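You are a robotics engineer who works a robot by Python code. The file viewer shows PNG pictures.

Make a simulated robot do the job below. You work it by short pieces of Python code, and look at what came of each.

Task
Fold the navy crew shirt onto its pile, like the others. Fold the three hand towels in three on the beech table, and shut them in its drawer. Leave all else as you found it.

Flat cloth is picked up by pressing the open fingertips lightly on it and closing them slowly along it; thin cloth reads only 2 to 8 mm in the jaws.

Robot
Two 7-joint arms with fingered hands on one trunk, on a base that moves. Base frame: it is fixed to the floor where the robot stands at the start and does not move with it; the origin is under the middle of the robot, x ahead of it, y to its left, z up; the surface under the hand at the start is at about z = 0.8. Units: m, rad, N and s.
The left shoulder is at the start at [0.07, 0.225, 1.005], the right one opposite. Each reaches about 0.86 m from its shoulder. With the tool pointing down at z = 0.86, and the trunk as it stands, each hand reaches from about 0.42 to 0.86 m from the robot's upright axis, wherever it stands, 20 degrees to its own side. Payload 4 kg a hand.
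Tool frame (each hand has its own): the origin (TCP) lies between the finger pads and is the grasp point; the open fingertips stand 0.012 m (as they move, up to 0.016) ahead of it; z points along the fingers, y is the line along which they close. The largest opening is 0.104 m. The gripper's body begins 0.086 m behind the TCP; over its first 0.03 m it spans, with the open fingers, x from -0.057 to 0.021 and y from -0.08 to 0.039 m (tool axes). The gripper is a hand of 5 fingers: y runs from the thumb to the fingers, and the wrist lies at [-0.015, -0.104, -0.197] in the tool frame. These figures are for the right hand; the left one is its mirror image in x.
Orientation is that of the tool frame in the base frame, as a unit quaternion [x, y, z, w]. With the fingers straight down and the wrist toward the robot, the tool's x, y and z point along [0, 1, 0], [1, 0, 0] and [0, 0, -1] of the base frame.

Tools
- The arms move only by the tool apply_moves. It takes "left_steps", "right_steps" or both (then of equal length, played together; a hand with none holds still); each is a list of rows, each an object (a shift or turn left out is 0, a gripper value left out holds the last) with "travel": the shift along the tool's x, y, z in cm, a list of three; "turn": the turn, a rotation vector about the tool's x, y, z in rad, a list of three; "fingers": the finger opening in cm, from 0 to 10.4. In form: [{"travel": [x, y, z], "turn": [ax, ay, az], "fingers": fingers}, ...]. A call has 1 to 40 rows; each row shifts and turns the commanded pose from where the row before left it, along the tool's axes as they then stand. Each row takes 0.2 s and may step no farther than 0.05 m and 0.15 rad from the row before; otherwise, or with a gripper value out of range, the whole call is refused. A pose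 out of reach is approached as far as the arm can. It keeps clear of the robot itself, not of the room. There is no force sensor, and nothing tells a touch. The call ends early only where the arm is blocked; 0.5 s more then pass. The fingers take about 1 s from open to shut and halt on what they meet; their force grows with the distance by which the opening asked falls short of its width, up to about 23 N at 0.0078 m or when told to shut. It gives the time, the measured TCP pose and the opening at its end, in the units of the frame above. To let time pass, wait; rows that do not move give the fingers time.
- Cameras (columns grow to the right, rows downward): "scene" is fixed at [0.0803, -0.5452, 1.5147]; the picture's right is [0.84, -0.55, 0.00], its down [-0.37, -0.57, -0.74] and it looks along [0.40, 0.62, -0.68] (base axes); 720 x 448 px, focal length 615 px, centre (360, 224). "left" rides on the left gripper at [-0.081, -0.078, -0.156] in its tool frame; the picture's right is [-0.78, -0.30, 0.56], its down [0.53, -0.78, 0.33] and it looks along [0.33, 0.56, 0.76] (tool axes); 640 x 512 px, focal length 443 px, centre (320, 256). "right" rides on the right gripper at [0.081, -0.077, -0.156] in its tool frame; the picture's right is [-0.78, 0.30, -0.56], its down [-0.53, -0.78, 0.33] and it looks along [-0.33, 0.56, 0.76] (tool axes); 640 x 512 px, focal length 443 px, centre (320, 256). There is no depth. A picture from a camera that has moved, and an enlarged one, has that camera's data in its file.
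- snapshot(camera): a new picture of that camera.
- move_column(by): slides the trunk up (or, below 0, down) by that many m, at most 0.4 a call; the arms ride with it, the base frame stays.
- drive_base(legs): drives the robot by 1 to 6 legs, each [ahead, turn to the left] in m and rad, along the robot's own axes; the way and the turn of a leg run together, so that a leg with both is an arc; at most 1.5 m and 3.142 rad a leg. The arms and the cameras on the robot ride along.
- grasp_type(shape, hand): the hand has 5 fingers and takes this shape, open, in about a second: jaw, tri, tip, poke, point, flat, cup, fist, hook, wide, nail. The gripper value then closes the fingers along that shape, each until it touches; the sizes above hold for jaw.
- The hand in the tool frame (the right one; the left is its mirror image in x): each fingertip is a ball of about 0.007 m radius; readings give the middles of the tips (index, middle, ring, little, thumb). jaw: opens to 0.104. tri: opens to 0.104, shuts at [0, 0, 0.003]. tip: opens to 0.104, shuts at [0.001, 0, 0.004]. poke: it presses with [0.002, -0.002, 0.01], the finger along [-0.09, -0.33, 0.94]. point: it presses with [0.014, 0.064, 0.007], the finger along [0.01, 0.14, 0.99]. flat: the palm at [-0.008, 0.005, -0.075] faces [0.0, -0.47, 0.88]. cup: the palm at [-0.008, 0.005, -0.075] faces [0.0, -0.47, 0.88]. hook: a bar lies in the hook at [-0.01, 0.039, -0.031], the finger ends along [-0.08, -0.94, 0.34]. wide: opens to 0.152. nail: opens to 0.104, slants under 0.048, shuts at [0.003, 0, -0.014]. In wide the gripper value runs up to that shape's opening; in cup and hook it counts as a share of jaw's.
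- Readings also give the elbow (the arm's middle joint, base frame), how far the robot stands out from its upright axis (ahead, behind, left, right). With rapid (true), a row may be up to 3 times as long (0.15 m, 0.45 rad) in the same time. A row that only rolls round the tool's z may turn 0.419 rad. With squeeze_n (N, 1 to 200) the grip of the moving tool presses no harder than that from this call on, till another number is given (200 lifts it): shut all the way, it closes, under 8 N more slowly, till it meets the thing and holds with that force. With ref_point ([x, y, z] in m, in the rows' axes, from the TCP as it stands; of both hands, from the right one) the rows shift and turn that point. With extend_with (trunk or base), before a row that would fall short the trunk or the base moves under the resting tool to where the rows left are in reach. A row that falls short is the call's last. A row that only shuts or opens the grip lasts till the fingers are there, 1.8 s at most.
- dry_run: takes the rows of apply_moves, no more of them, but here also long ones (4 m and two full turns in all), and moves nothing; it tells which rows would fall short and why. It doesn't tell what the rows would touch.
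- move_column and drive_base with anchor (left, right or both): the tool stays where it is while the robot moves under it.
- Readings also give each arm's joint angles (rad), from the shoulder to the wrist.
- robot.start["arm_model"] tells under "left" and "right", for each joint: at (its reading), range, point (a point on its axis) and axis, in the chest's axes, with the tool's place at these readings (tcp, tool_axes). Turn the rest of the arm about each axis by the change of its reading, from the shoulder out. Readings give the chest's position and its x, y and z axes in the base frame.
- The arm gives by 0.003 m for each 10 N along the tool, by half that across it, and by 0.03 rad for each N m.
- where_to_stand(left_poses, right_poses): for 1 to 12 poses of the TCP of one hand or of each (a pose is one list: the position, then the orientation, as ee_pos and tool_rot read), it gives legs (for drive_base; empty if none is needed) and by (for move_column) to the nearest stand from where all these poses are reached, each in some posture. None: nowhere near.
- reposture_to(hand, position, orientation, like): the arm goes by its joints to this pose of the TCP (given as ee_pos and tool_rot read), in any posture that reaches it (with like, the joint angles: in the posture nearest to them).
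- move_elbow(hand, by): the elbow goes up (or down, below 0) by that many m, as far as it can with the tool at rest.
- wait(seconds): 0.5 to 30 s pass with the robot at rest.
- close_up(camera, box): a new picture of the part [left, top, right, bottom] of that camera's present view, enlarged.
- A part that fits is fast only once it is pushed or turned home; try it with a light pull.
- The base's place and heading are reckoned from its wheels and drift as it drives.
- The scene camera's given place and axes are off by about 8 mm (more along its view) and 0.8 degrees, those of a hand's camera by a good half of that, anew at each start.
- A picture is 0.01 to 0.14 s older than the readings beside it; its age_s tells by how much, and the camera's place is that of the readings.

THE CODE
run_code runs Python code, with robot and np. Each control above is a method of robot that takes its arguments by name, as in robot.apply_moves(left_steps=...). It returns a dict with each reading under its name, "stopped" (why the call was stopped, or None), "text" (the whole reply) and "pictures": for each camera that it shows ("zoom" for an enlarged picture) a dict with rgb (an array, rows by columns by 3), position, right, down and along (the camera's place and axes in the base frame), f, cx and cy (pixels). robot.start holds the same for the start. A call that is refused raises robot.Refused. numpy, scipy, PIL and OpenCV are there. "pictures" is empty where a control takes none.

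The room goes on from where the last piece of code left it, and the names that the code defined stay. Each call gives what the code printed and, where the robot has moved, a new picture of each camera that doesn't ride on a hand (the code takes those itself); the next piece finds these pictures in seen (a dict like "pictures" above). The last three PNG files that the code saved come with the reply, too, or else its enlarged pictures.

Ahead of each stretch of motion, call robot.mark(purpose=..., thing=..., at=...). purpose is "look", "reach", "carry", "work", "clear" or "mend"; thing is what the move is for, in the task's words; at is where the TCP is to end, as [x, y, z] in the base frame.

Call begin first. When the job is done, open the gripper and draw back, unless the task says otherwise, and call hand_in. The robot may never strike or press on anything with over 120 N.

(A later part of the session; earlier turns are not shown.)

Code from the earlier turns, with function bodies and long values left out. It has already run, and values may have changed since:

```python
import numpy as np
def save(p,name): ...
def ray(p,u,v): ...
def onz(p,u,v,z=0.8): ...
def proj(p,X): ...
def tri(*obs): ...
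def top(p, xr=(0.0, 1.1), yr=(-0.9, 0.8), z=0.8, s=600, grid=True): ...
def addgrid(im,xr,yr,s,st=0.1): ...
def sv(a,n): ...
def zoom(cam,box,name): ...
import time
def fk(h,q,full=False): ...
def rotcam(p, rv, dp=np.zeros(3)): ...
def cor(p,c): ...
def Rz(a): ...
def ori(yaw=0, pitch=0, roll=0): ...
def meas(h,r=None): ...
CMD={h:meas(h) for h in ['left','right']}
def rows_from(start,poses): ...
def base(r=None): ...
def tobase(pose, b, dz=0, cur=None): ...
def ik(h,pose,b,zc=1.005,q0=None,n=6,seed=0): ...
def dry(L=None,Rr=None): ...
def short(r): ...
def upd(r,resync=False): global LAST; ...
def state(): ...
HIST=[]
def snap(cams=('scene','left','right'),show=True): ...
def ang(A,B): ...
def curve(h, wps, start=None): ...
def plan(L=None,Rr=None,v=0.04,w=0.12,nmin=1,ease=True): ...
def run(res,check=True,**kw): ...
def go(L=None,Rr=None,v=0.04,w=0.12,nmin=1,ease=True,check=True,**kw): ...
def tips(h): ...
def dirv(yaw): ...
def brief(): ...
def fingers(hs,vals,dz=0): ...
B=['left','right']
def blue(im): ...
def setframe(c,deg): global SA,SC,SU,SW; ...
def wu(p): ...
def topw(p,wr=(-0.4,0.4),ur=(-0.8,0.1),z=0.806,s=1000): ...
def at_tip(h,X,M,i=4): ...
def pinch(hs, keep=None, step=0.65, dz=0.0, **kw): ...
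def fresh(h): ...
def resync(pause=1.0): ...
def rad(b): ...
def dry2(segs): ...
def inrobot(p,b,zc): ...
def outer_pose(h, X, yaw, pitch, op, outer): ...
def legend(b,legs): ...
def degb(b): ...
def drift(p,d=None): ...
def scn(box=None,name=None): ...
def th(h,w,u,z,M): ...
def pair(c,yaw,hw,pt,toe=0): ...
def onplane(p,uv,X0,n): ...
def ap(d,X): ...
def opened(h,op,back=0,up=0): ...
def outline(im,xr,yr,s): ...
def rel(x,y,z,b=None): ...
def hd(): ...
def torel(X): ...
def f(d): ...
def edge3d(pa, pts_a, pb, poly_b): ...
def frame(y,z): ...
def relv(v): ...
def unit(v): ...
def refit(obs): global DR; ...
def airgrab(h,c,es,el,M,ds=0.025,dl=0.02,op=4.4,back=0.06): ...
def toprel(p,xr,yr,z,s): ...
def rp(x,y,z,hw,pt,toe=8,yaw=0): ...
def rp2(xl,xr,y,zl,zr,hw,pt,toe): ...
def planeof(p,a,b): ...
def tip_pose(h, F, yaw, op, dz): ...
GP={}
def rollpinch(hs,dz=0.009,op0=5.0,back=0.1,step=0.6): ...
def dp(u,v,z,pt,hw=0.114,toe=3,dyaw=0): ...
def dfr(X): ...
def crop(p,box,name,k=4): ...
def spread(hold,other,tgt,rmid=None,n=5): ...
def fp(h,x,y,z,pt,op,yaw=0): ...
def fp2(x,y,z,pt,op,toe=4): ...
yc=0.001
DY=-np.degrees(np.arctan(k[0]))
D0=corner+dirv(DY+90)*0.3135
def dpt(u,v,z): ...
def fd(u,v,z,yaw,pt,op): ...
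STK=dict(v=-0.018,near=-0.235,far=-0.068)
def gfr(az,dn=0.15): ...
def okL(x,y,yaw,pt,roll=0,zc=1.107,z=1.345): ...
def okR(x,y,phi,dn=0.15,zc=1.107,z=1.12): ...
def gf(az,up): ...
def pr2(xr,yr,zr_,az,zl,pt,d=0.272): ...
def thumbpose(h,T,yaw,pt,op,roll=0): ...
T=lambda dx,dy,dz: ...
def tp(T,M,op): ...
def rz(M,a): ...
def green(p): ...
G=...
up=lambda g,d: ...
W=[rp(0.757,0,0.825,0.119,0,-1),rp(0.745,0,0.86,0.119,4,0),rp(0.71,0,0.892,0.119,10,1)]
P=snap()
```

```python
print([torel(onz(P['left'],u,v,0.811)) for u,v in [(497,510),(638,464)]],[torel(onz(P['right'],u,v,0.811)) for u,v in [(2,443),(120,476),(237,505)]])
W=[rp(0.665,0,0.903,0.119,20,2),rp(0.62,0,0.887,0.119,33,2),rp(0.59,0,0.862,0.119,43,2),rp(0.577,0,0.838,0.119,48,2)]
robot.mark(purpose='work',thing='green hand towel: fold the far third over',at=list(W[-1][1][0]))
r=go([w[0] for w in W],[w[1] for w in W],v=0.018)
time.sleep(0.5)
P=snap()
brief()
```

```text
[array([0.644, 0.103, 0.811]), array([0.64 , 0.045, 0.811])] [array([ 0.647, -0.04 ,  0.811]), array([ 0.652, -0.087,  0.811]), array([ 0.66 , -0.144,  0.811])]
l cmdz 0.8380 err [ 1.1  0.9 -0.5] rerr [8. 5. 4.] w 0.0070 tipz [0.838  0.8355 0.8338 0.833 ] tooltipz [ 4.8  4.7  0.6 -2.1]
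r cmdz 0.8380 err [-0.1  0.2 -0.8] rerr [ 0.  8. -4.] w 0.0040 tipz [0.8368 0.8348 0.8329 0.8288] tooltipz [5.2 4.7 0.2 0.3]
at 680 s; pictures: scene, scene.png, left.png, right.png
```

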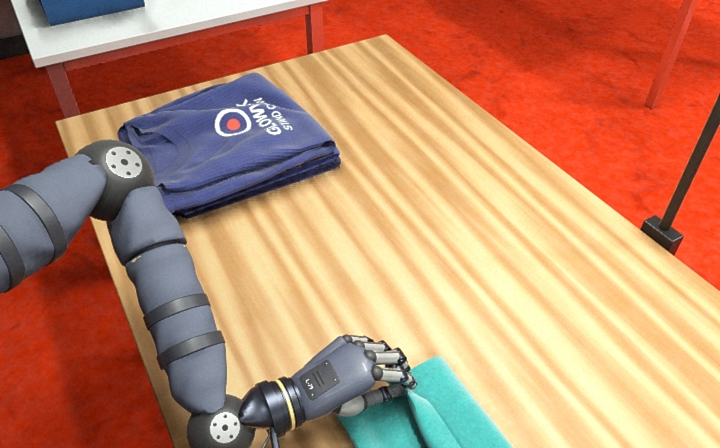

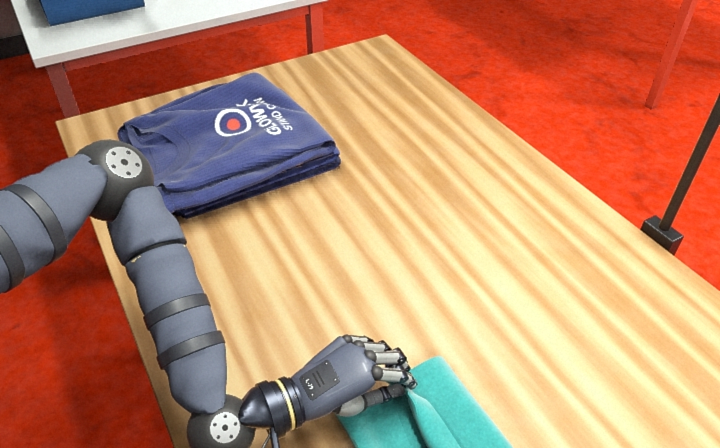

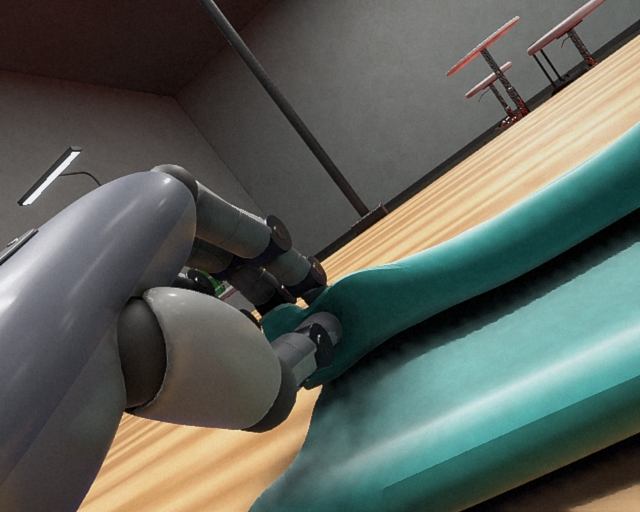

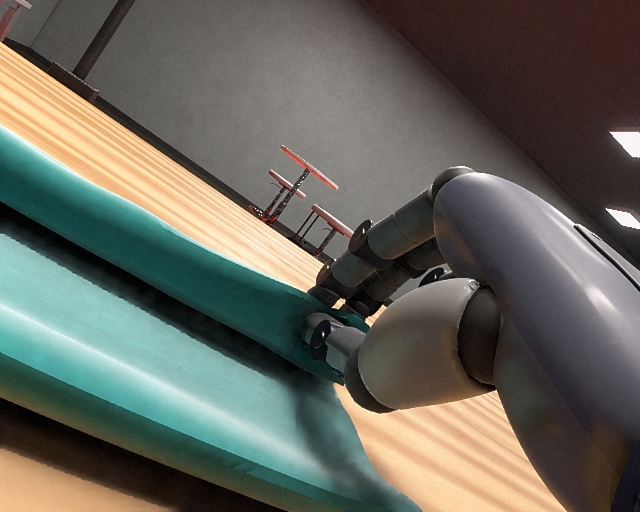

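```python
zs=zoom('scene',[320,320,520,448],'a.png')
for uv in [(438,356),(470,394),(510,446)]: print(torel(onz(P['scene'],*uv,0.815)))
print(torel(onz(P['scene'],336,408,0.815)),torel(onz(P['scene'],356,446,0.81)))
print([torel(onz(P['left'],u,v,0.81)) for u,v in [(450,510),(638,430)]],[torel(onz(P['right'],u,v,0.81)) for u,v in [(2,398),(260,510)]])
```

```text
[0.598 0.146 0.815]
[0.601 0.078 0.815]
[ 0.6   -0.003  0.815]
[0.442 0.145 0.815] [0.441 0.091 0.81 ]
[array([0.494, 0.083, 0.81 ]), array([0.494, 0.04 , 0.81 ])] [array([ 0.503, -0.035,  0.81 ]), array([ 0.504, -0.102,  0.81 ])]
at 680 s; pictures: a.png
```

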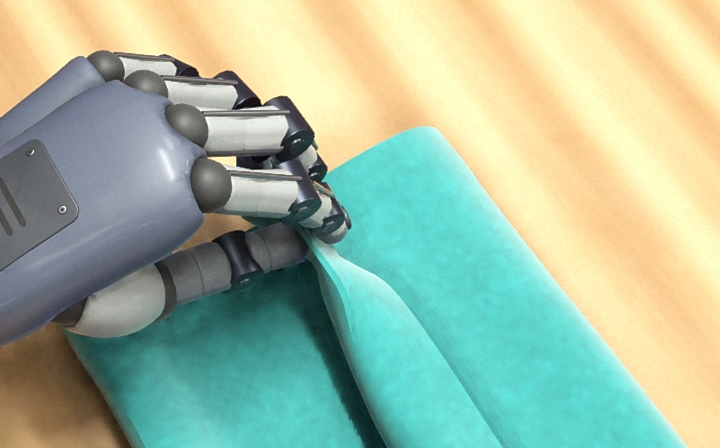

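```python
robot.mark(purpose='clear',thing='green hand towel: let go of the second fold',at=list(rp(0.53,0,0.85,0.119,35,2)[1][0]))
res={}
for h in B:
    p,M=CMD[h];res[h]=[(p+0.004*M[:,1],M,1.5),(p+0.008*M[:,1],M,2.4),(p+0.008*M[:,1],M,None)]
r=run(res,check=False)
W=[rp(0.562,0,0.845,0.119,42,2),rp(0.535,0,0.846,0.119,33,2)]
r=go([w[0]+(2.6,) for w in W],[w[1]+(2.6,) for w in W],v=0.012)
time.sleep(0.8)
P=snap(('left','right'))
zs=zoom('scene',[320,320,520,448],'a.png')
brief()
```

```text
l cmdz 0.8460 err [ 0.9  0.1 -0.4] rerr [5. 3. 2.] w 0.0248 tipz [0.8465 0.8467 0.8501 0.8248] tooltipz [3.1 3.5 0.  3.4]
r cmdz 0.8460 err [-0.5  0.1  0. ] rerr [-0.  2. -5.] w 0.0250 tipz [0.847  0.8468 0.8495 0.825 ] tooltipz [3.5 4.  0.6 3.1]
at 682 s; pictures: scene, left.png, right.png, a.png
```

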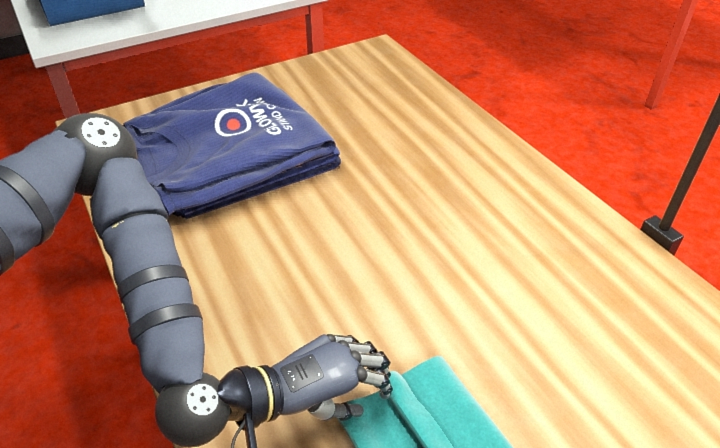

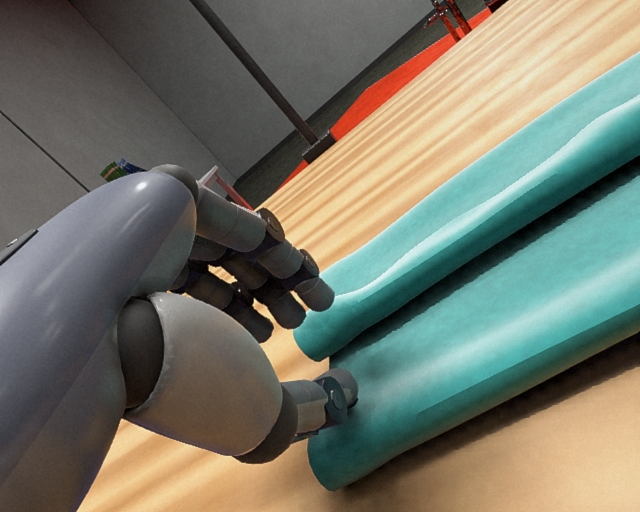

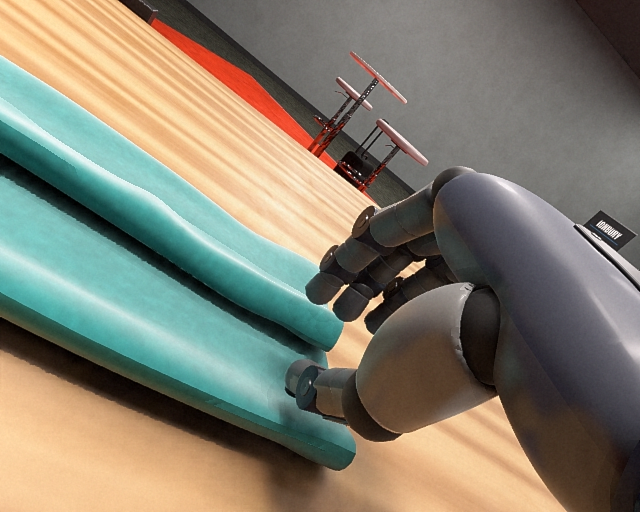

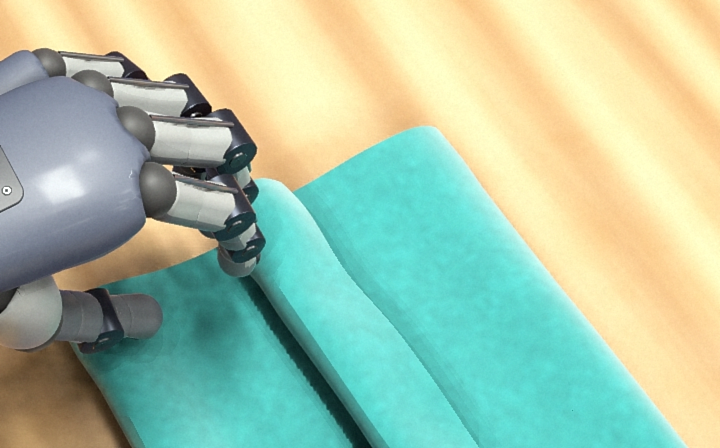

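```python
print(yc)
off=np.array([0.055,0,0])
for uv in [(295,192),(355,282),(410,345),(478,446)]: print('hem',torel(onz(zs,*uv,0.818))+off)
for uv in [(255,272),(310,360),(372,446)]: print('nose',torel(onz(zs,*uv,0.82))+off)
print('far',torel(onz(zs,435,127,0.812))+off,torel(onz(zs,690,446,0.812))+off,'near',torel(onz(zs,130,446,0.808))+off)
print([torel(t) for t in tips('left')])
for u,v in [(318,361),(450,278),(638,158)]: print(torel(onz(P['left'],u,v,0.818)))
for u,v in [(335,352),(200,270),(2,152)]: print(torel(onz(P['right'],u,v,0.818)))
print(torel(onz(P['left'],333,491,0.806)),torel(onz(P['right'],345,470,0.806)))
```

```text
0.001
hem [0.606 0.15  0.818]
hem [0.604 0.107 0.818]
hem [0.607 0.076 0.818]
hem [0.606 0.034 0.818]
nose [0.574 0.128 0.82 ]
nose [0.573 0.088 0.82 ]
nose [0.574 0.051 0.82 ]
far [0.672 0.151 0.812] [0.672 0.    0.812] near [0.505 0.097 0.808]
[array([0.554, 0.112, 0.854]), array([0.555, 0.129, 0.854]), array([0.554, 0.146, 0.857]), array([0.549, 0.162, 0.868]), array([0.521, 0.12 , 0.832])]
[0.565 0.144 0.818]
[0.565 0.064 0.818]
[ 0.566 -0.025  0.818]
[ 0.579 -0.155  0.818]
[ 0.577 -0.068  0.818]
[0.573 0.028 0.818]
[0.498 0.144 0.806] [ 0.516 -0.166  0.806]
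at 682 s; pictures: none, as the robot has not moved
```

```python
yc=-0.003
W=[fp2(0.59,0.115,0.857,12,4.0),fp2(0.617,0.112,0.843,-7,6.0),fp2(0.619,0.112,0.824,-12,6.5)]
robot.mark(purpose='work',thing='green hand towel: brush the hem flat',at=list(fp2(0.54,0.112,0.826,-12,6.5)[1][0]))
r=go([w[0] for w in W],[w[1] for w in W],v=0.025)
W=[fp2(0.585,0.112,0.824,-12,6.5),fp2(0.55,0.112,0.826,-12,6.5)]
r=go([w[0] for w in W],[w[1] for w in W],v=0.012)
time.sleep(0.8)
P=snap(('left','right'))
zs=zoom('scene',[320,320,520,448],'a.png')
brief()
```

```text
l cmdz 0.8383 err [ 1.1 -0.5 -0.6] rerr [2. 2. 1.] w 0.0663 tipz [0.8187 0.8185 0.8216 0.8364] tooltipz [3.7 4.  1.  3. ]
r cmdz 0.8383 err [ 0.7 -0.3 -0.4] rerr [ 1.  0. -2.] w 0.0660 tipz [0.8193 0.8182 0.8215 0.8365] tooltipz [3.2 4.3 1.1 2.8]
at 687 s; pictures: scene, left.png, right.png, a.png
```

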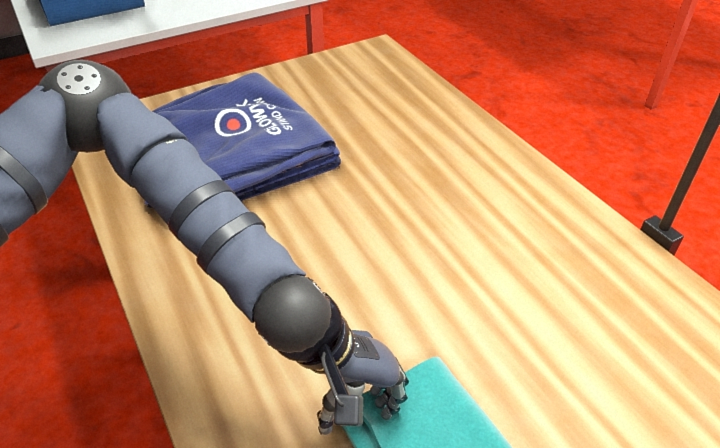

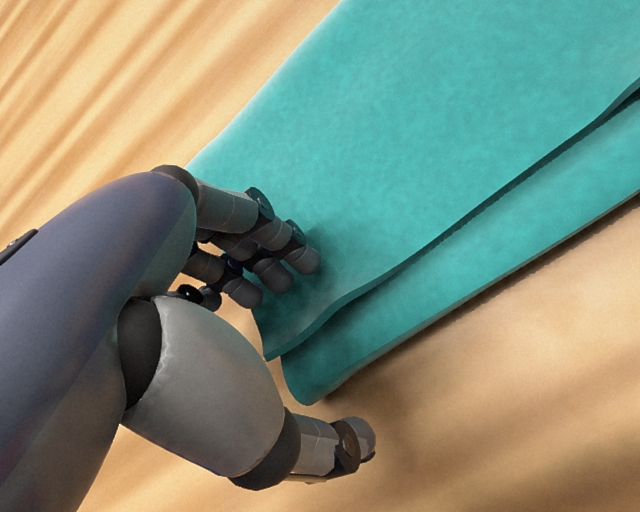

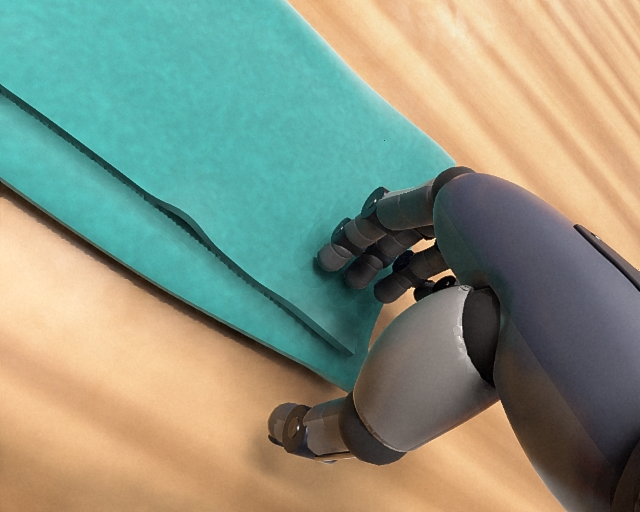

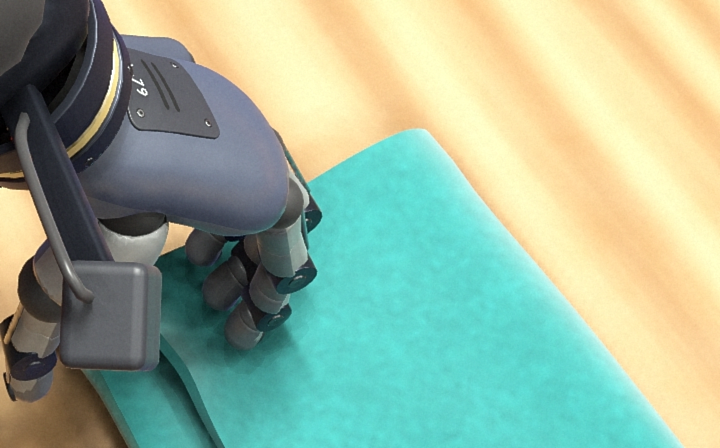

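```python
print('near',[torel(onz(P['left'],u,v,0.812)) for u,v in [(310,405),(400,345),(520,268),(638,192)]],[torel(onz(P['right'],u,v,0.812)) for u,v in [(2,183),(130,268),(250,338),(345,390)]])
print('hem',[torel(onz(P['left'],u,v,0.825)) for u,v in [(265,356),(350,293),(500,190),(638,78)]],[torel(onz(P['right'],u,v,0.825)) for u,v in [(2,85),(165,200),(250,275),(355,352)]])
print('far',[torel(onz(P['left'],u,v,0.812)) for u,v in [(190,165),(270,78),(338,2)]],[torel(onz(P['right'],u,v,0.812)) for u,v in [(288,2),(370,90),(455,163)]])
print({h:(torel(GP[h][0]),GP[h][1]) for h in GP})
```

```text
near [array([0.497, 0.143, 0.812]), array([0.497, 0.088, 0.812]), array([0.496, 0.028, 0.812]), array([ 0.495, -0.02 ,  0.812])] [array([0.499, 0.017, 0.812]), array([ 0.499, -0.038,  0.812]), array([ 0.502, -0.097,  0.812]), array([ 0.507, -0.153,  0.812])]
hem [array([0.526, 0.146, 0.825]), array([0.526, 0.092, 0.825]), array([0.523, 0.016, 0.825]), array([ 0.526, -0.043,  0.825])] [array([0.526, 0.035, 0.825]), array([ 0.527, -0.032,  0.825]), array([ 0.522, -0.078,  0.825]), array([ 0.522, -0.141,  0.825])]
far [array([0.663, 0.145, 0.812]), array([0.667, 0.071, 0.812]), array([0.671, 0.015, 0.812])] [array([ 0.665, -0.017,  0.812]), array([ 0.661, -0.082,  0.812]), array([ 0.668, -0.155,  0.812])]
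{'left': (array([0.564, 0.112, 0.814]), np.float64(-6.609634109324187)), 'right': (array([ 0.563, -0.112,  0.814]), np.float64(-0.6096341093241864))}
at 687 s; pictures: none, as the robot has not moved
```

```python
yc=-0.004
GP={'left':(rel(0.559,yc+0.112,0.8135),hd()-3),'right':(rel(0.564,yc-0.112,0.8135),hd()+3)}
G={h:tip_pose(h,GP[h][0],GP[h][1],6.0,0.008) for h in B}
U={h:tip_pose(h,GP[h][0]+[0,0,0.016],GP[h][1],6.0,0.003) for h in B}
robot.mark(purpose='reach',thing='folded green hand towel',at=list(G['right'][0]))
r=go([U['left']+(6.0,),G['left']+(6.0,)],[U['right']+(6.0,),G['right']+(6.0,)],v=0.012,w=0.08)
time.sleep(0.4)
brief()
P=snap(('left','right'))
```

```text
l cmdz 0.8130 err [ 1.3 -0.1  4.1] rerr [3. 1. 4.] w 0.0588 tipz [0.8103 0.8111 0.8137 0.8024] tooltipz [4.5 3.9 1.2 3.1]
r cmdz 0.8130 err [0.6 0.7 4.4] rerr [ 2. -4. -3.] w 0.0598 tipz [0.8117 0.8111 0.8145 0.802 ] tooltipz [3.7 4.1 0.9 3.6]
at 688 s; pictures: scene, left.png, right.png
```

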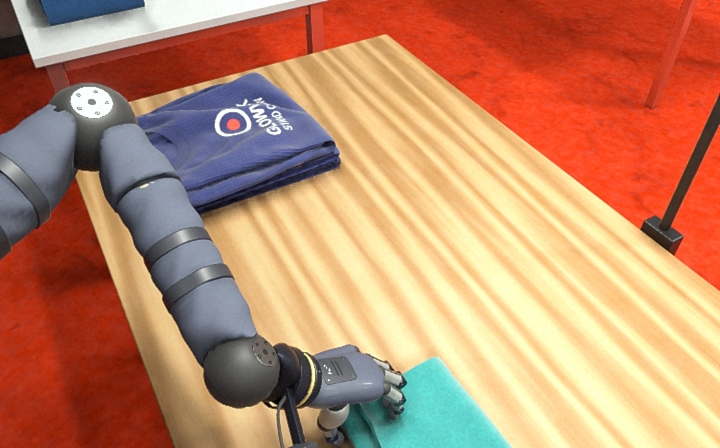

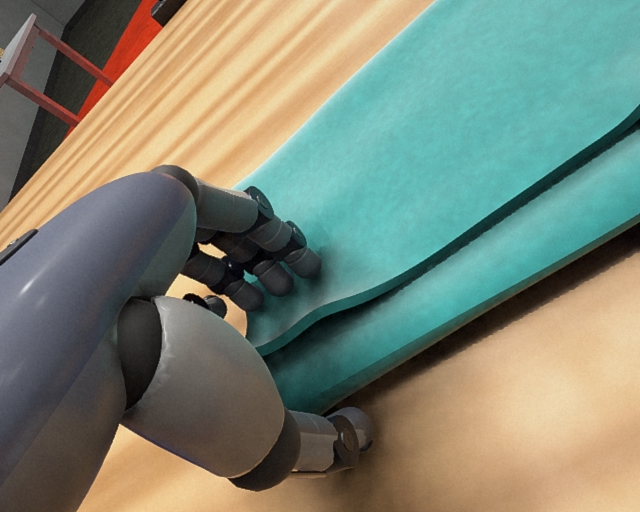

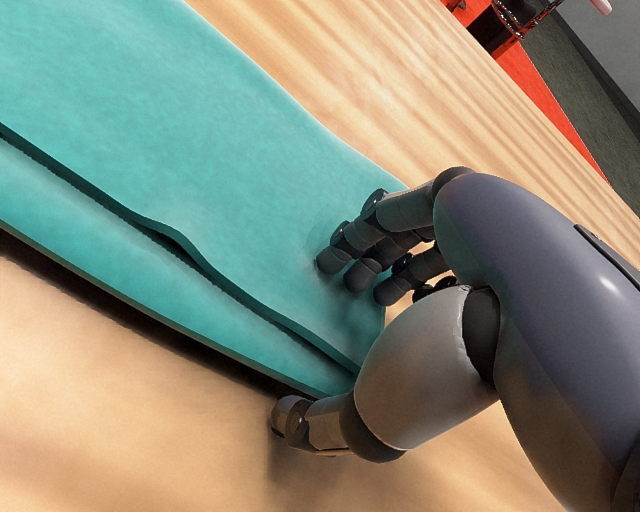

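```python
robot.mark(purpose='reach',thing='folded green hand towel',at=list(CMD['right'][0]))
r=rollpinch(B,dz=0.009,op0=6.0)
time.sleep(0.4)
brief()
print(torel(CMD['left'][0]),torel(CMD['right'][0]))
P=snap(('left','right'))
```

```text
l cmdz 0.8122 err [ 0.1 -1.5  3. ] rerr [-2. -1. -6.] w 0.0149 tipz [0.8111 0.8121 0.812  0.8078] tooltipz [ 4.1  3.3  1.  -1.2]
r cmdz 0.8122 err [-1.2  1.4  3. ] rerr [ 2. -2.  4.] w 0.0177 tipz [0.811  0.8112 0.8127 0.8069] tooltipz [ 4.9  4.1  0.8 -0.3]
[0.54  0.106 0.812] [ 0.545 -0.114  0.812]
at 691 s; pictures: scene, left.png, right.png
```

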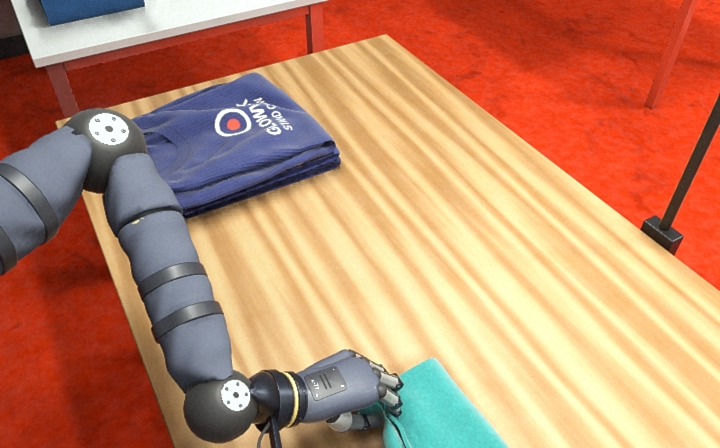

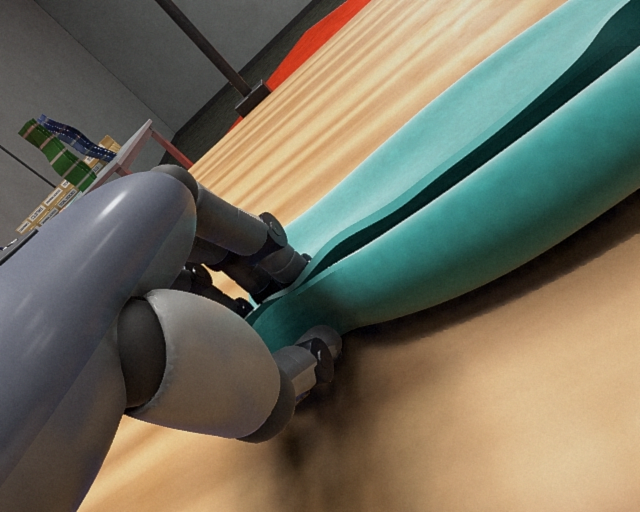

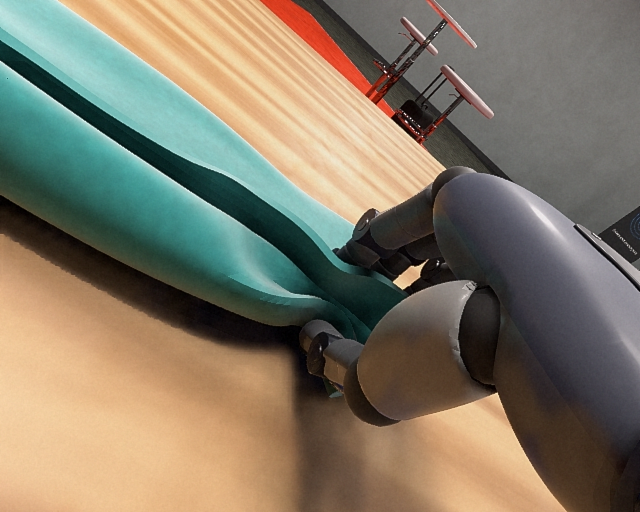

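```python
W=[rp(0.552,yc,0.835,0.1108,24,3),rp(0.568,yc,0.875,0.1112,17,3),rp(0.595,yc,0.92,0.1115,10,3),rp(0.565,yc,0.975,0.1115,3,3)]
robot.mark(purpose='carry',thing='folded green hand towel',at=list(W[-1][1][0]))
r=go([w[0] for w in W],[w[1] for w in W],v=0.018)
time.sleep(0.8)
P=snap()
brief();state()
```

```text
l cmdz 0.9750 err [ 1.4 -0.8 -0.4] rerr [ 4. -0.  4.] w 0.0100 tipz [0.9628 0.9644 0.9685 0.9661] tooltipz [ 5.5  4.  -0.3  1.2]
r cmdz 0.9750 err [ 0.2  0.  -0.7] rerr [ 0.  4. -5.] w 0.0089 tipz [0.9623 0.9639 0.9676 0.9651] tooltipz [5.8 4.  0.  1.8]
left pos [ 0.3918 -0.2309  0.9746] err [ 1.4 -0.8 -0.4] rerr [ 0.004 -0.     0.004] w 0.01 q [ 2.02  0.63 -1.93  1.93  1.18 -1.16  1.38] elb [0.169, 0.081, 1.221]
right pos [ 0.3774 -0.4527  0.9743] err [ 0.2  0.  -0.7] rerr [ 0.     0.004 -0.005] w 0.0089 q [ 1.93  0.69 -1.82  1.95  1.15 -1.22  1.33] elb [0.121, -0.741, 1.197]
base [-0.18, -0.3041, -0.059] chest [-0.1763, -0.3042, 1.1067] t 694.6
at 696 s; pictures: scene, scene.png, left.png, right.png
```

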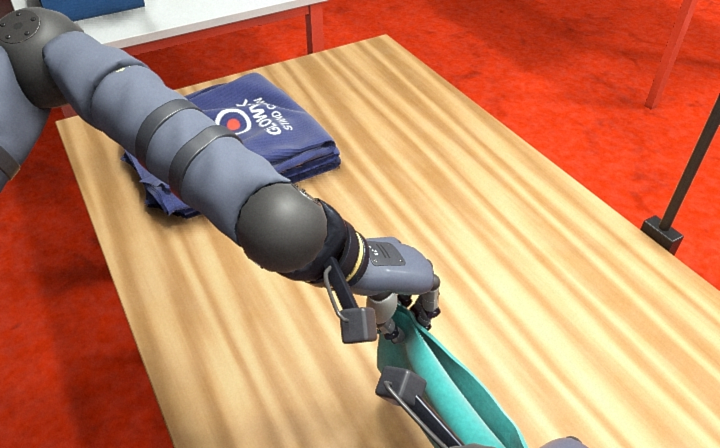

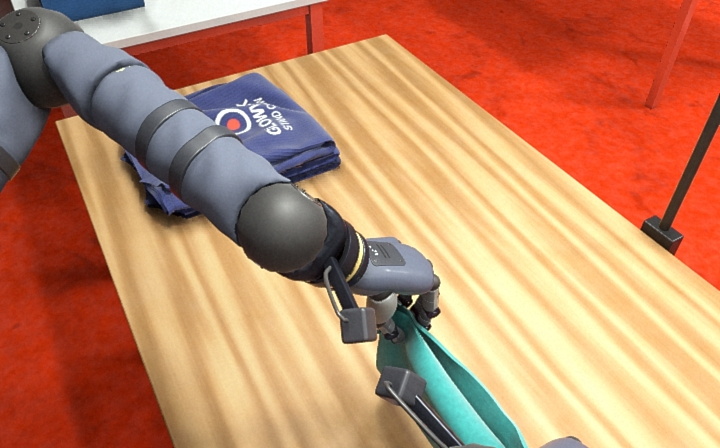

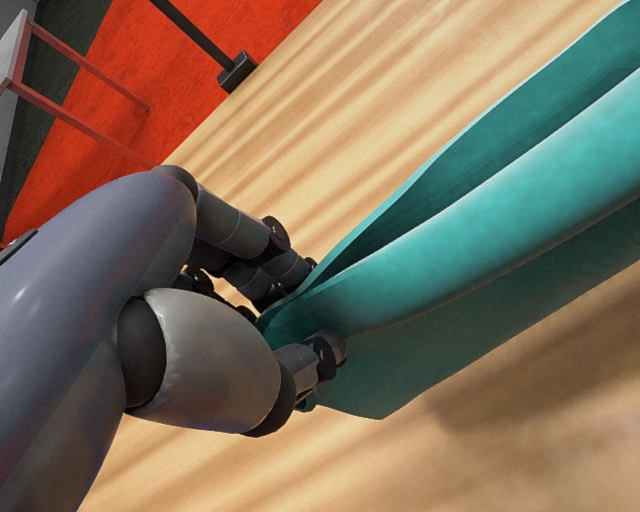

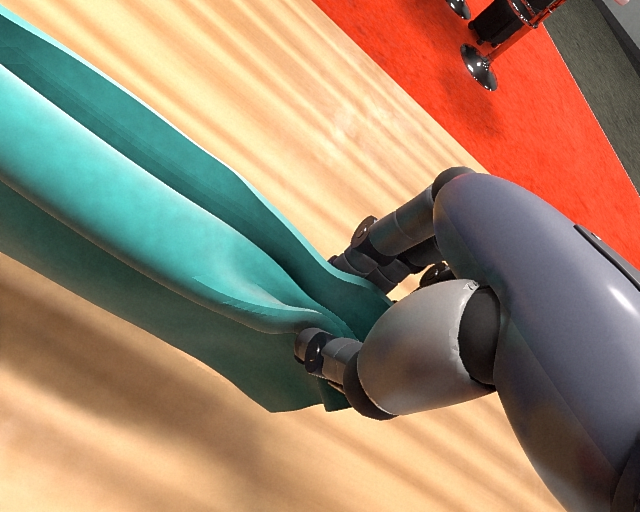

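```python
print(D0,DY,STK)
robot.mark(purpose='carry',thing='folded green hand towel, to the drawer',at=list(dpt(-0.095,-0.11,0.975)))
r=upd(robot.drive_base(legs=[[-0.25,0],[0,-0.63]]));print(r['stopped'])
resync();state()
P=snap()
```

```text
[ 0.11725015 -0.67796348  0.        ] -1.9182297196610776 {'v': -0.018, 'near': -0.235, 'far': -0.068}
None
left pos [ 0.0775 -0.5641  0.9742] err [0. 0. 0.] rerr [-0. -0.  0.] w 0.0058 q [ 2.03  0.62 -1.95  1.93  1.19 -1.14  1.38] elb [0.078, -0.182, 1.225]
right pos [-0.0633 -0.7339  0.9743] err [0. 0. 0.] rerr [ 0.  0. -0.] w 0.0065 q [ 1.93  0.69 -1.82  1.95  1.15 -1.22  1.32] elb [-0.44, -0.82, 1.197]
base [-0.4297, -0.294, -0.678] chest [-0.4258, -0.2907, 1.107] t 699.9
at 701 s; pictures: scene, scene.png, left.png, right.png
```

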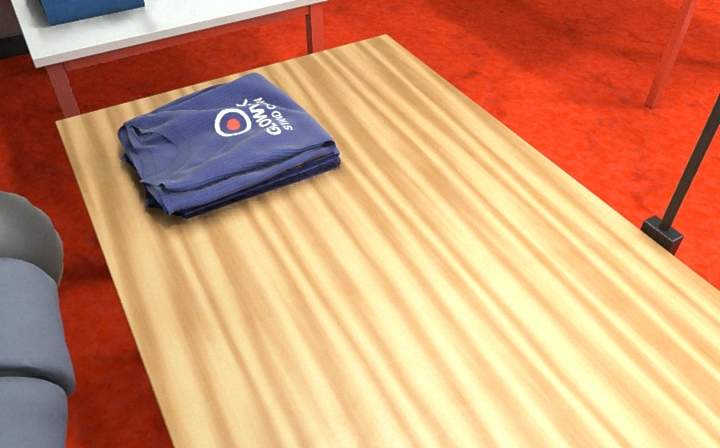

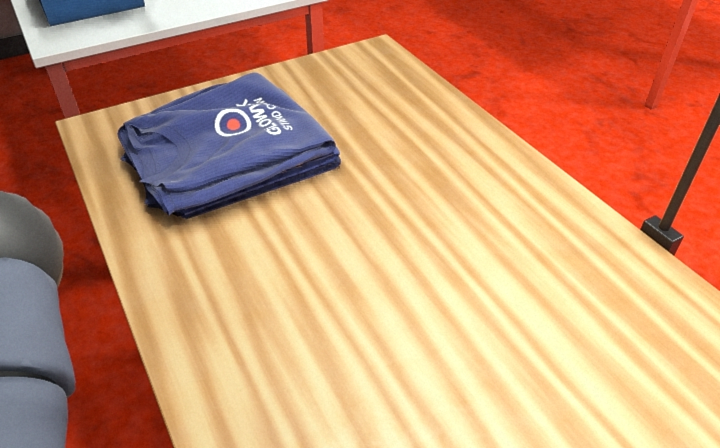

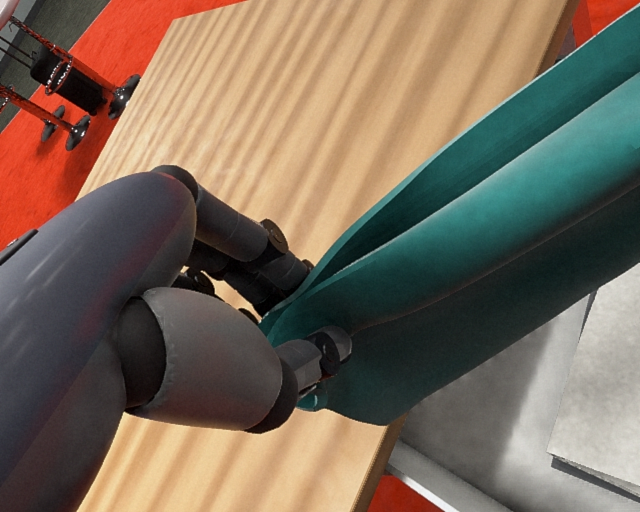

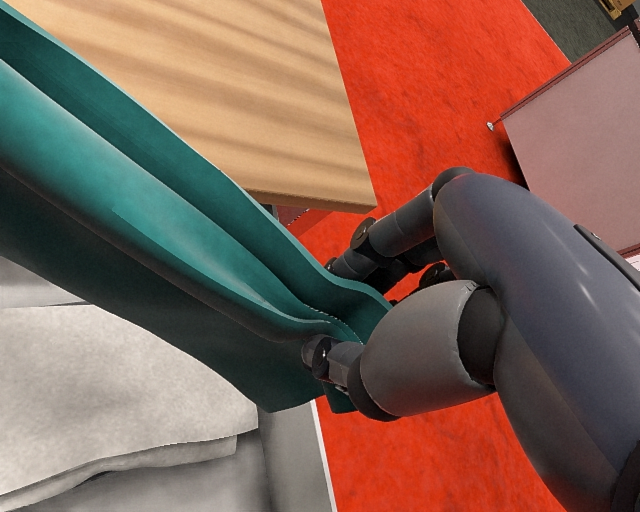

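```python
crop(P['right'],(230,150,400,240),'a.png',5)
crop(P['left'],(330,400,640,512),'b.png',3)
crop(P['left'],(500,0,640,100),'c.png',5)
```

```text
at 701 s; pictures: a.png, b.png, c.png
```

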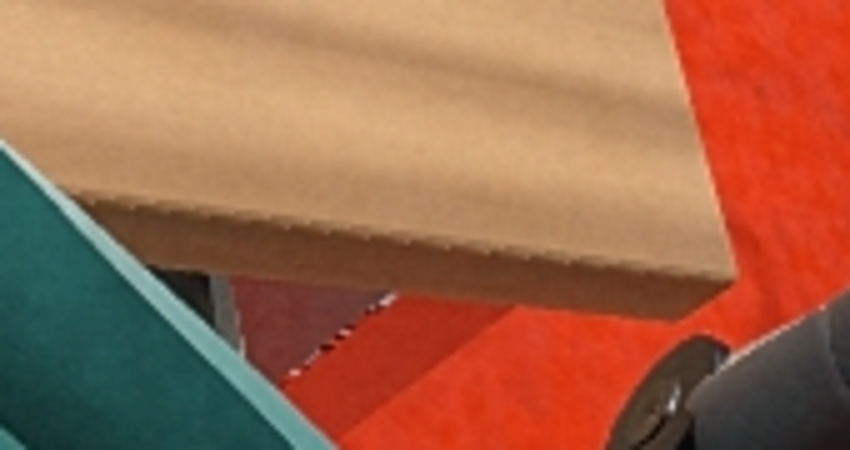

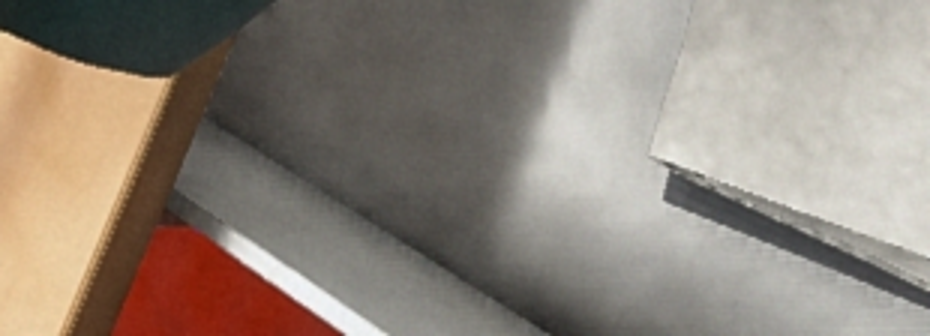

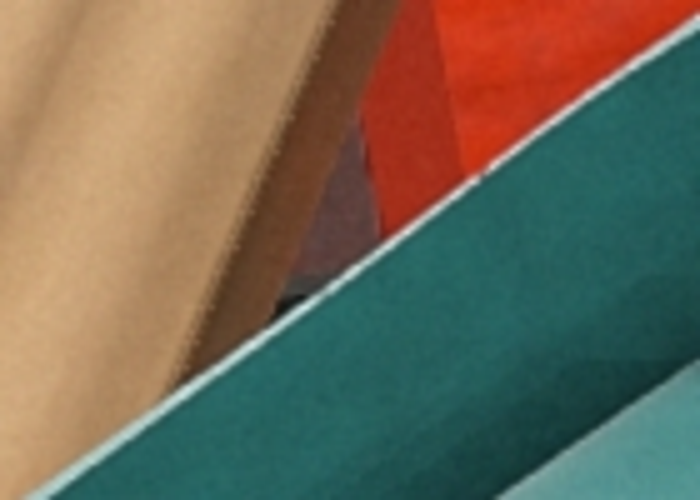

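```python
pts=[onz(P['right'],377.3,206,0.8),onz(P['right'],246,189.3,0.8),onz(P['left'],388,425.5,0.8),onz(P['left'],353,511,0.8),onz(P['left'],535,77,0.8),onz(P['left'],568,1,0.8)]
for q in pts: print(q.round(4),dfr(q))
A=np.array(pts);k,c=np.polyfit(A[:,1],A[:,0],1);DYn=-np.degrees(np.arctan(k));print(DYn)
cn=np.array([k*pts[0][1]+c,pts[0][1],0]);D0n=cn+dirv(DYn+90)*0.3135;print(D0n,D0)
D0_old,DY_old=D0.copy(),DY;D0,DY=D0n,DYn
print('left wall',[dfr(onz(P['left'],u,v,0.755)) for u,v in [(408,477),(458,511)]],'right wall',[dfr(onz(P['right'],u,v,0.755)) for u,v in [(312,402),(332,510)]])
print('stack',[dfr(onz(P['left'],u,v,0.68)) for u,v in [(547,452),(597,290),(638,485)]],[dfr(onz(P['right'],u,v,0.68)) for u,v in [(2,308),(90,304),(258,427),(120,455),(2,493),(237,455)]])
print([dfr(CMD[h][0]) for h in B],hd())
print('towel bottom',dfr(tri((P['left'],385,425),(P['left'],385,425))[0]) if False else '')
```

```text
[ 0.1024 -0.9976  0.8   ] [-0.0042 -0.3199  0.8   ]
[ 0.1104 -0.8245  0.8   ] [-0.002  -0.1467  0.8   ]
[ 0.121  -0.5204  0.8   ] [-0.0015  0.1576  0.8   ]
[ 0.1227 -0.4536  0.8   ] [-0.0021  0.2244  0.8   ]
[ 0.1097 -0.833   0.8   ] [-0.0024 -0.1552  0.8   ]
[ 0.1061 -0.9106  0.8   ] [-0.0034 -0.2329  0.8   ]
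-2.1209867488586815
[ 0.11470816 -0.68427796  0.        ] [ 0.11725015 -0.67796348  0.        ]
left wall [array([-0.011 ,  0.1982,  0.755 ]), array([-0.0555,  0.1981,  0.755 ])] right wall [array([-0.2   , -0.1971,  0.755 ]), array([-0.2938, -0.1951,  0.755 ])]
stack [array([-0.0824,  0.1336,  0.68  ]), array([-0.0748, -0.0145,  0.68  ]), array([-0.1448,  0.1247,  0.68  ])] [array([-0.0699,  0.0439,  0.68  ]), array([-0.0699, -0.0234,  0.68  ]), array([-0.2122, -0.1751,  0.68  ]), array([-0.2072, -0.0399,  0.68  ]), array([-0.2138,  0.0433,  0.68  ]), array([-0.2331, -0.1473,  0.68  ])]
[array([-0.0417,  0.1187,  0.9742]), array([-0.176 , -0.0562,  0.9743])] -38.846538509869816
towel bottom
at 701 s; pictures: none, as the robot has not moved
```

```python
hw=0.1115
W=[dp(-0.098,0.015,0.968,3,hw,dyaw=-25),dp(-0.091,0.002,0.948,2,hw,dyaw=-11),dp(-0.087,-0.008,0.905,0,hw,dyaw=0),dp(-0.086,-0.010,0.835,0,hw,dyaw=2)]
robot.mark(purpose='carry',thing='folded green hand towel, onto the stack in the drawer',at=list(dp(-0.2,-0.01,0.715,8,hw,dyaw=2)[1][0]))
r=go([w[0] for w in W],[w[1] for w in W],v=0.025)
time.sleep(0.8)
P=snap(('left','right'))
brief();state()
```

```text
l cmdz 0.8350 err [ 0.1  0.2 -0.6] rerr [ 6. -0.  2.] w 0.0042 tipz [0.8223 0.8223 0.8273 0.8257] tooltipz [5.  5.2 0.3 1.7]
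r cmdz 0.8350 err [-0.3 -0.8 -0.1] rerr [-1. -4. -2.] w 0.0053 tipz [0.8229 0.8228 0.8275 0.8265] tooltipz [5.1 5.2 0.5 1.4]
left pos [ 0.0287 -0.5794  0.8344] err [ 0.1  0.2 -0.6] rerr [ 0.006 -0.     0.002] w 0.0042 q [ 1.79  0.24 -2.05  1.78  1.15 -1.48  2.23] elb [0.056, -0.313, 1.167]
right pos [ 0.0279 -0.8034  0.8349] err [-0.3 -0.8 -0.1] rerr [-0.001 -0.004 -0.002] w 0.0053 q [ 1.53  0.54 -1.74  1.25  1.61 -0.73 -0.02] elb [-0.381, -0.813, 1.09]
base [-0.4297, -0.294, -0.678] chest [-0.4265, -0.2911, 1.1057] t 704.1
at 705 s; pictures: scene, left.png, right.png
```

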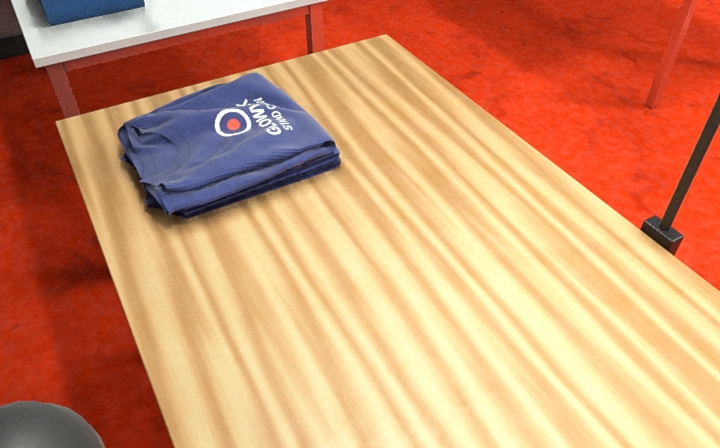

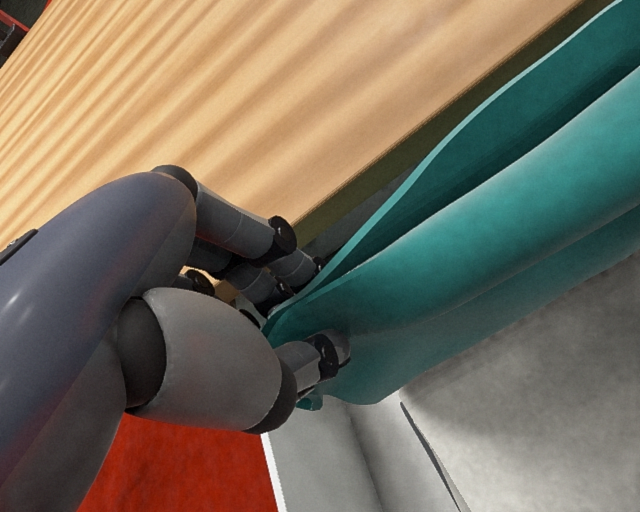

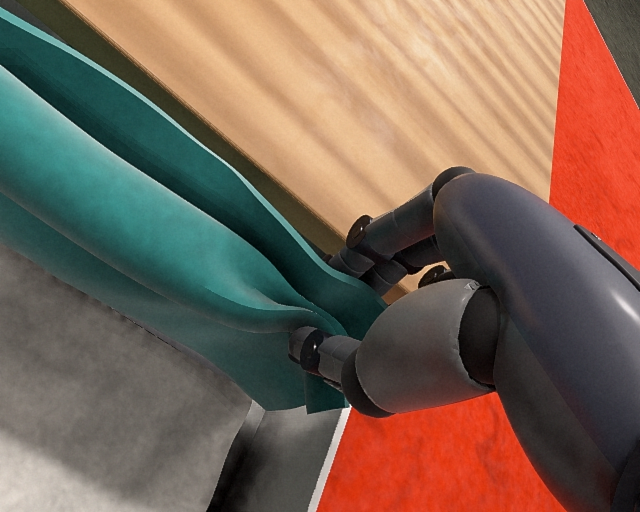

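```python
for z in [0.70,0.71,0.72]:
    print(z,[dfr(onz(P['left'],u,v,z)) for u,v in [(362,405),(400,388),(520,318),(638,265)]],[dfr(onz(P['right'],u,v,z)) for u,v in [(265,408),(130,318),(2,243)]])
print('stack',[dfr(onz(P['left'],u,v,0.68)) for u,v in [(398,395),(462,510)]],[dfr(onz(P['right'],u,v,0.68)) for u,v in [(252,402),(207,510)]])
print('table',dfr(onz(P['left'],295,224,0.8)),dfr(onz(P['left'],583,1,0.8)),dfr(onz(P['right'],72,1,0.8)),dfr(onz(P['right'],340,235,0.8)))
print('walls',dfr(onz(P['left'],269,435,0.755)),dfr(onz(P['left'],285,510,0.755)),dfr(onz(P['right'],343,408,0.755)),dfr(onz(P['right'],308,510,0.755)))
crop(P['right'],(0,220,300,440),'a.png',3)
crop(P['left'],(340,230,640,440),'b.png',3)
```

```text
0.7 [array([-0.0829,  0.1591,  0.7   ]), array([-0.0853,  0.1276,  0.7   ]), array([-0.083 ,  0.0368,  0.7   ]), array([-0.0888, -0.0317,  0.7   ])] [array([-0.077 , -0.1705,  0.7   ]), array([-0.0748, -0.0616,  0.7   ]), array([-0.0779,  0.0197,  0.7   ])]
0.71 [array([-0.0859,  0.1543,  0.71  ]), array([-0.0882,  0.1239,  0.71  ]), array([-0.086 ,  0.0363,  0.71  ]), array([-0.0916, -0.0299,  0.71  ])] [array([-0.08  , -0.1663,  0.71  ]), array([-0.0779, -0.0611,  0.71  ]), array([-0.081 ,  0.0173,  0.71  ])]
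0.72 [array([-0.0889,  0.1495,  0.72  ]), array([-0.0911,  0.1203,  0.72  ]), array([-0.0889,  0.0357,  0.72  ]), array([-0.0944, -0.0281,  0.72  ])] [array([-0.0831, -0.162 ,  0.72  ]), array([-0.0811, -0.0606,  0.72  ]), array([-0.084,  0.015,  0.72 ])]
stack [array([-0.0832,  0.1386,  0.68  ]), array([-0.1628,  0.13  ,  0.68  ])] [array([-0.0722, -0.1676,  0.68  ]), array([-0.1447, -0.1721,  0.68  ])]
table [0.0021 0.1101 0.8   ] [ 0.003  -0.0727  0.8   ] [0.0076 0.055  0.8   ] [ 0.0019 -0.1252  0.8   ]
walls [-0.0875  0.202   0.755 ] [-0.131   0.2038  0.755 ] [-0.068  -0.1954  0.755 ] [-0.128  -0.1959  0.755 ]
at 705 s; pictures: a.png, b.png
```

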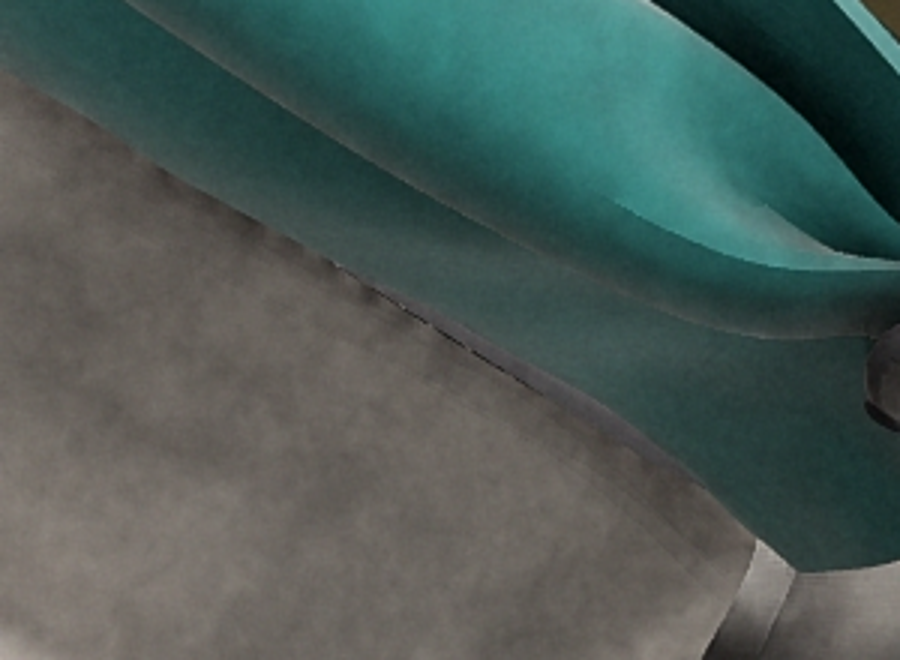

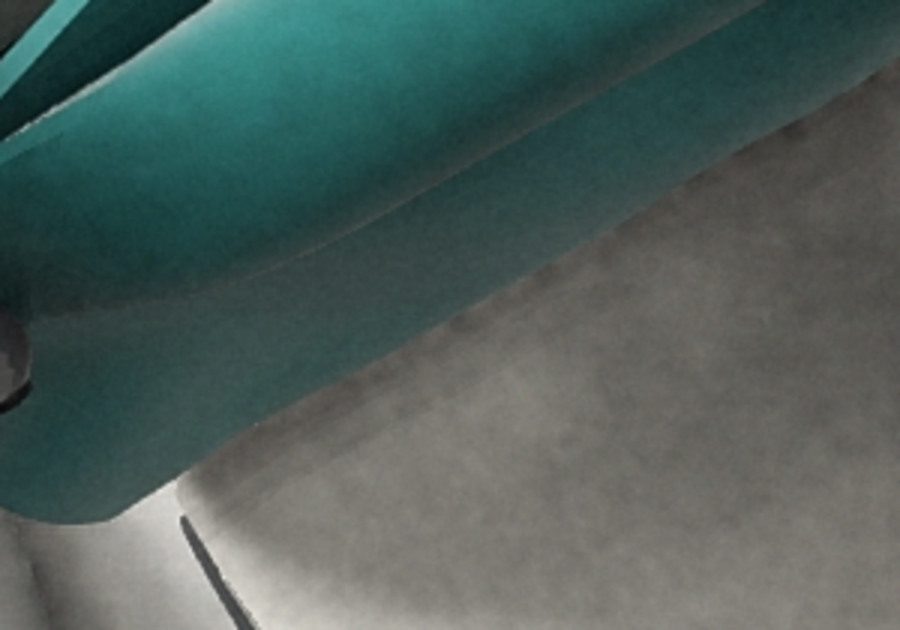

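```python
v0=-0.014
W=[dp(-0.096,v0,0.818,0,hw,dyaw=2),dp(-0.104,v0,0.803,1,hw,dyaw=2),dp(-0.135,v0,0.785,4,hw,dyaw=2),dp(-0.168,v0,0.756,7,hw,dyaw=2),dp(-0.196,v0,0.729,11,hw,dyaw=2)]
robot.mark(purpose='carry',thing='folded green hand towel, onto the stack in the drawer',at=list(W[-1][1][0]))
r=go([w[0] for w in W],[w[1] for w in W],v=0.013)
time.sleep(0.8)
P=snap(('left','right'))
brief();state()
```

```text
l cmdz 0.7290 err [-0.1  0.1  0.2] rerr [4. 6. 2.] w 0.0040 tipz [0.7199 0.7188 0.7228 0.7192] tooltipz [5.  6.  0.3 1.7]
r cmdz 0.7290 err [-0.2 -0.6 -0.2] rerr [-2.  2. -2.] w 0.0046 tipz [0.7194 0.7189 0.7223 0.7189] tooltipz [5.5 5.5 0.5 1.6]
left pos [-0.0815 -0.5794  0.7292] err [-0.1  0.1  0.2] rerr [0.004 0.006 0.002] w 0.004 q [ 1.4  -0.04 -2.07  1.73  0.83 -1.82  2.55] elb [0.0, -0.388, 1.043]
right pos [-0.0821 -0.8031  0.7288] err [-0.2 -0.6 -0.2] rerr [-0.002  0.002 -0.002] w 0.0046 q [ 1.29  0.88 -1.81  1.6   1.21 -0.29  0.18] elb [-0.499, -0.834, 1.041]
base [-0.4297, -0.294, -0.678] chest [-0.4265, -0.2915, 1.1068] t 708.6
at 709 s; pictures: scene, left.png, right.png
```

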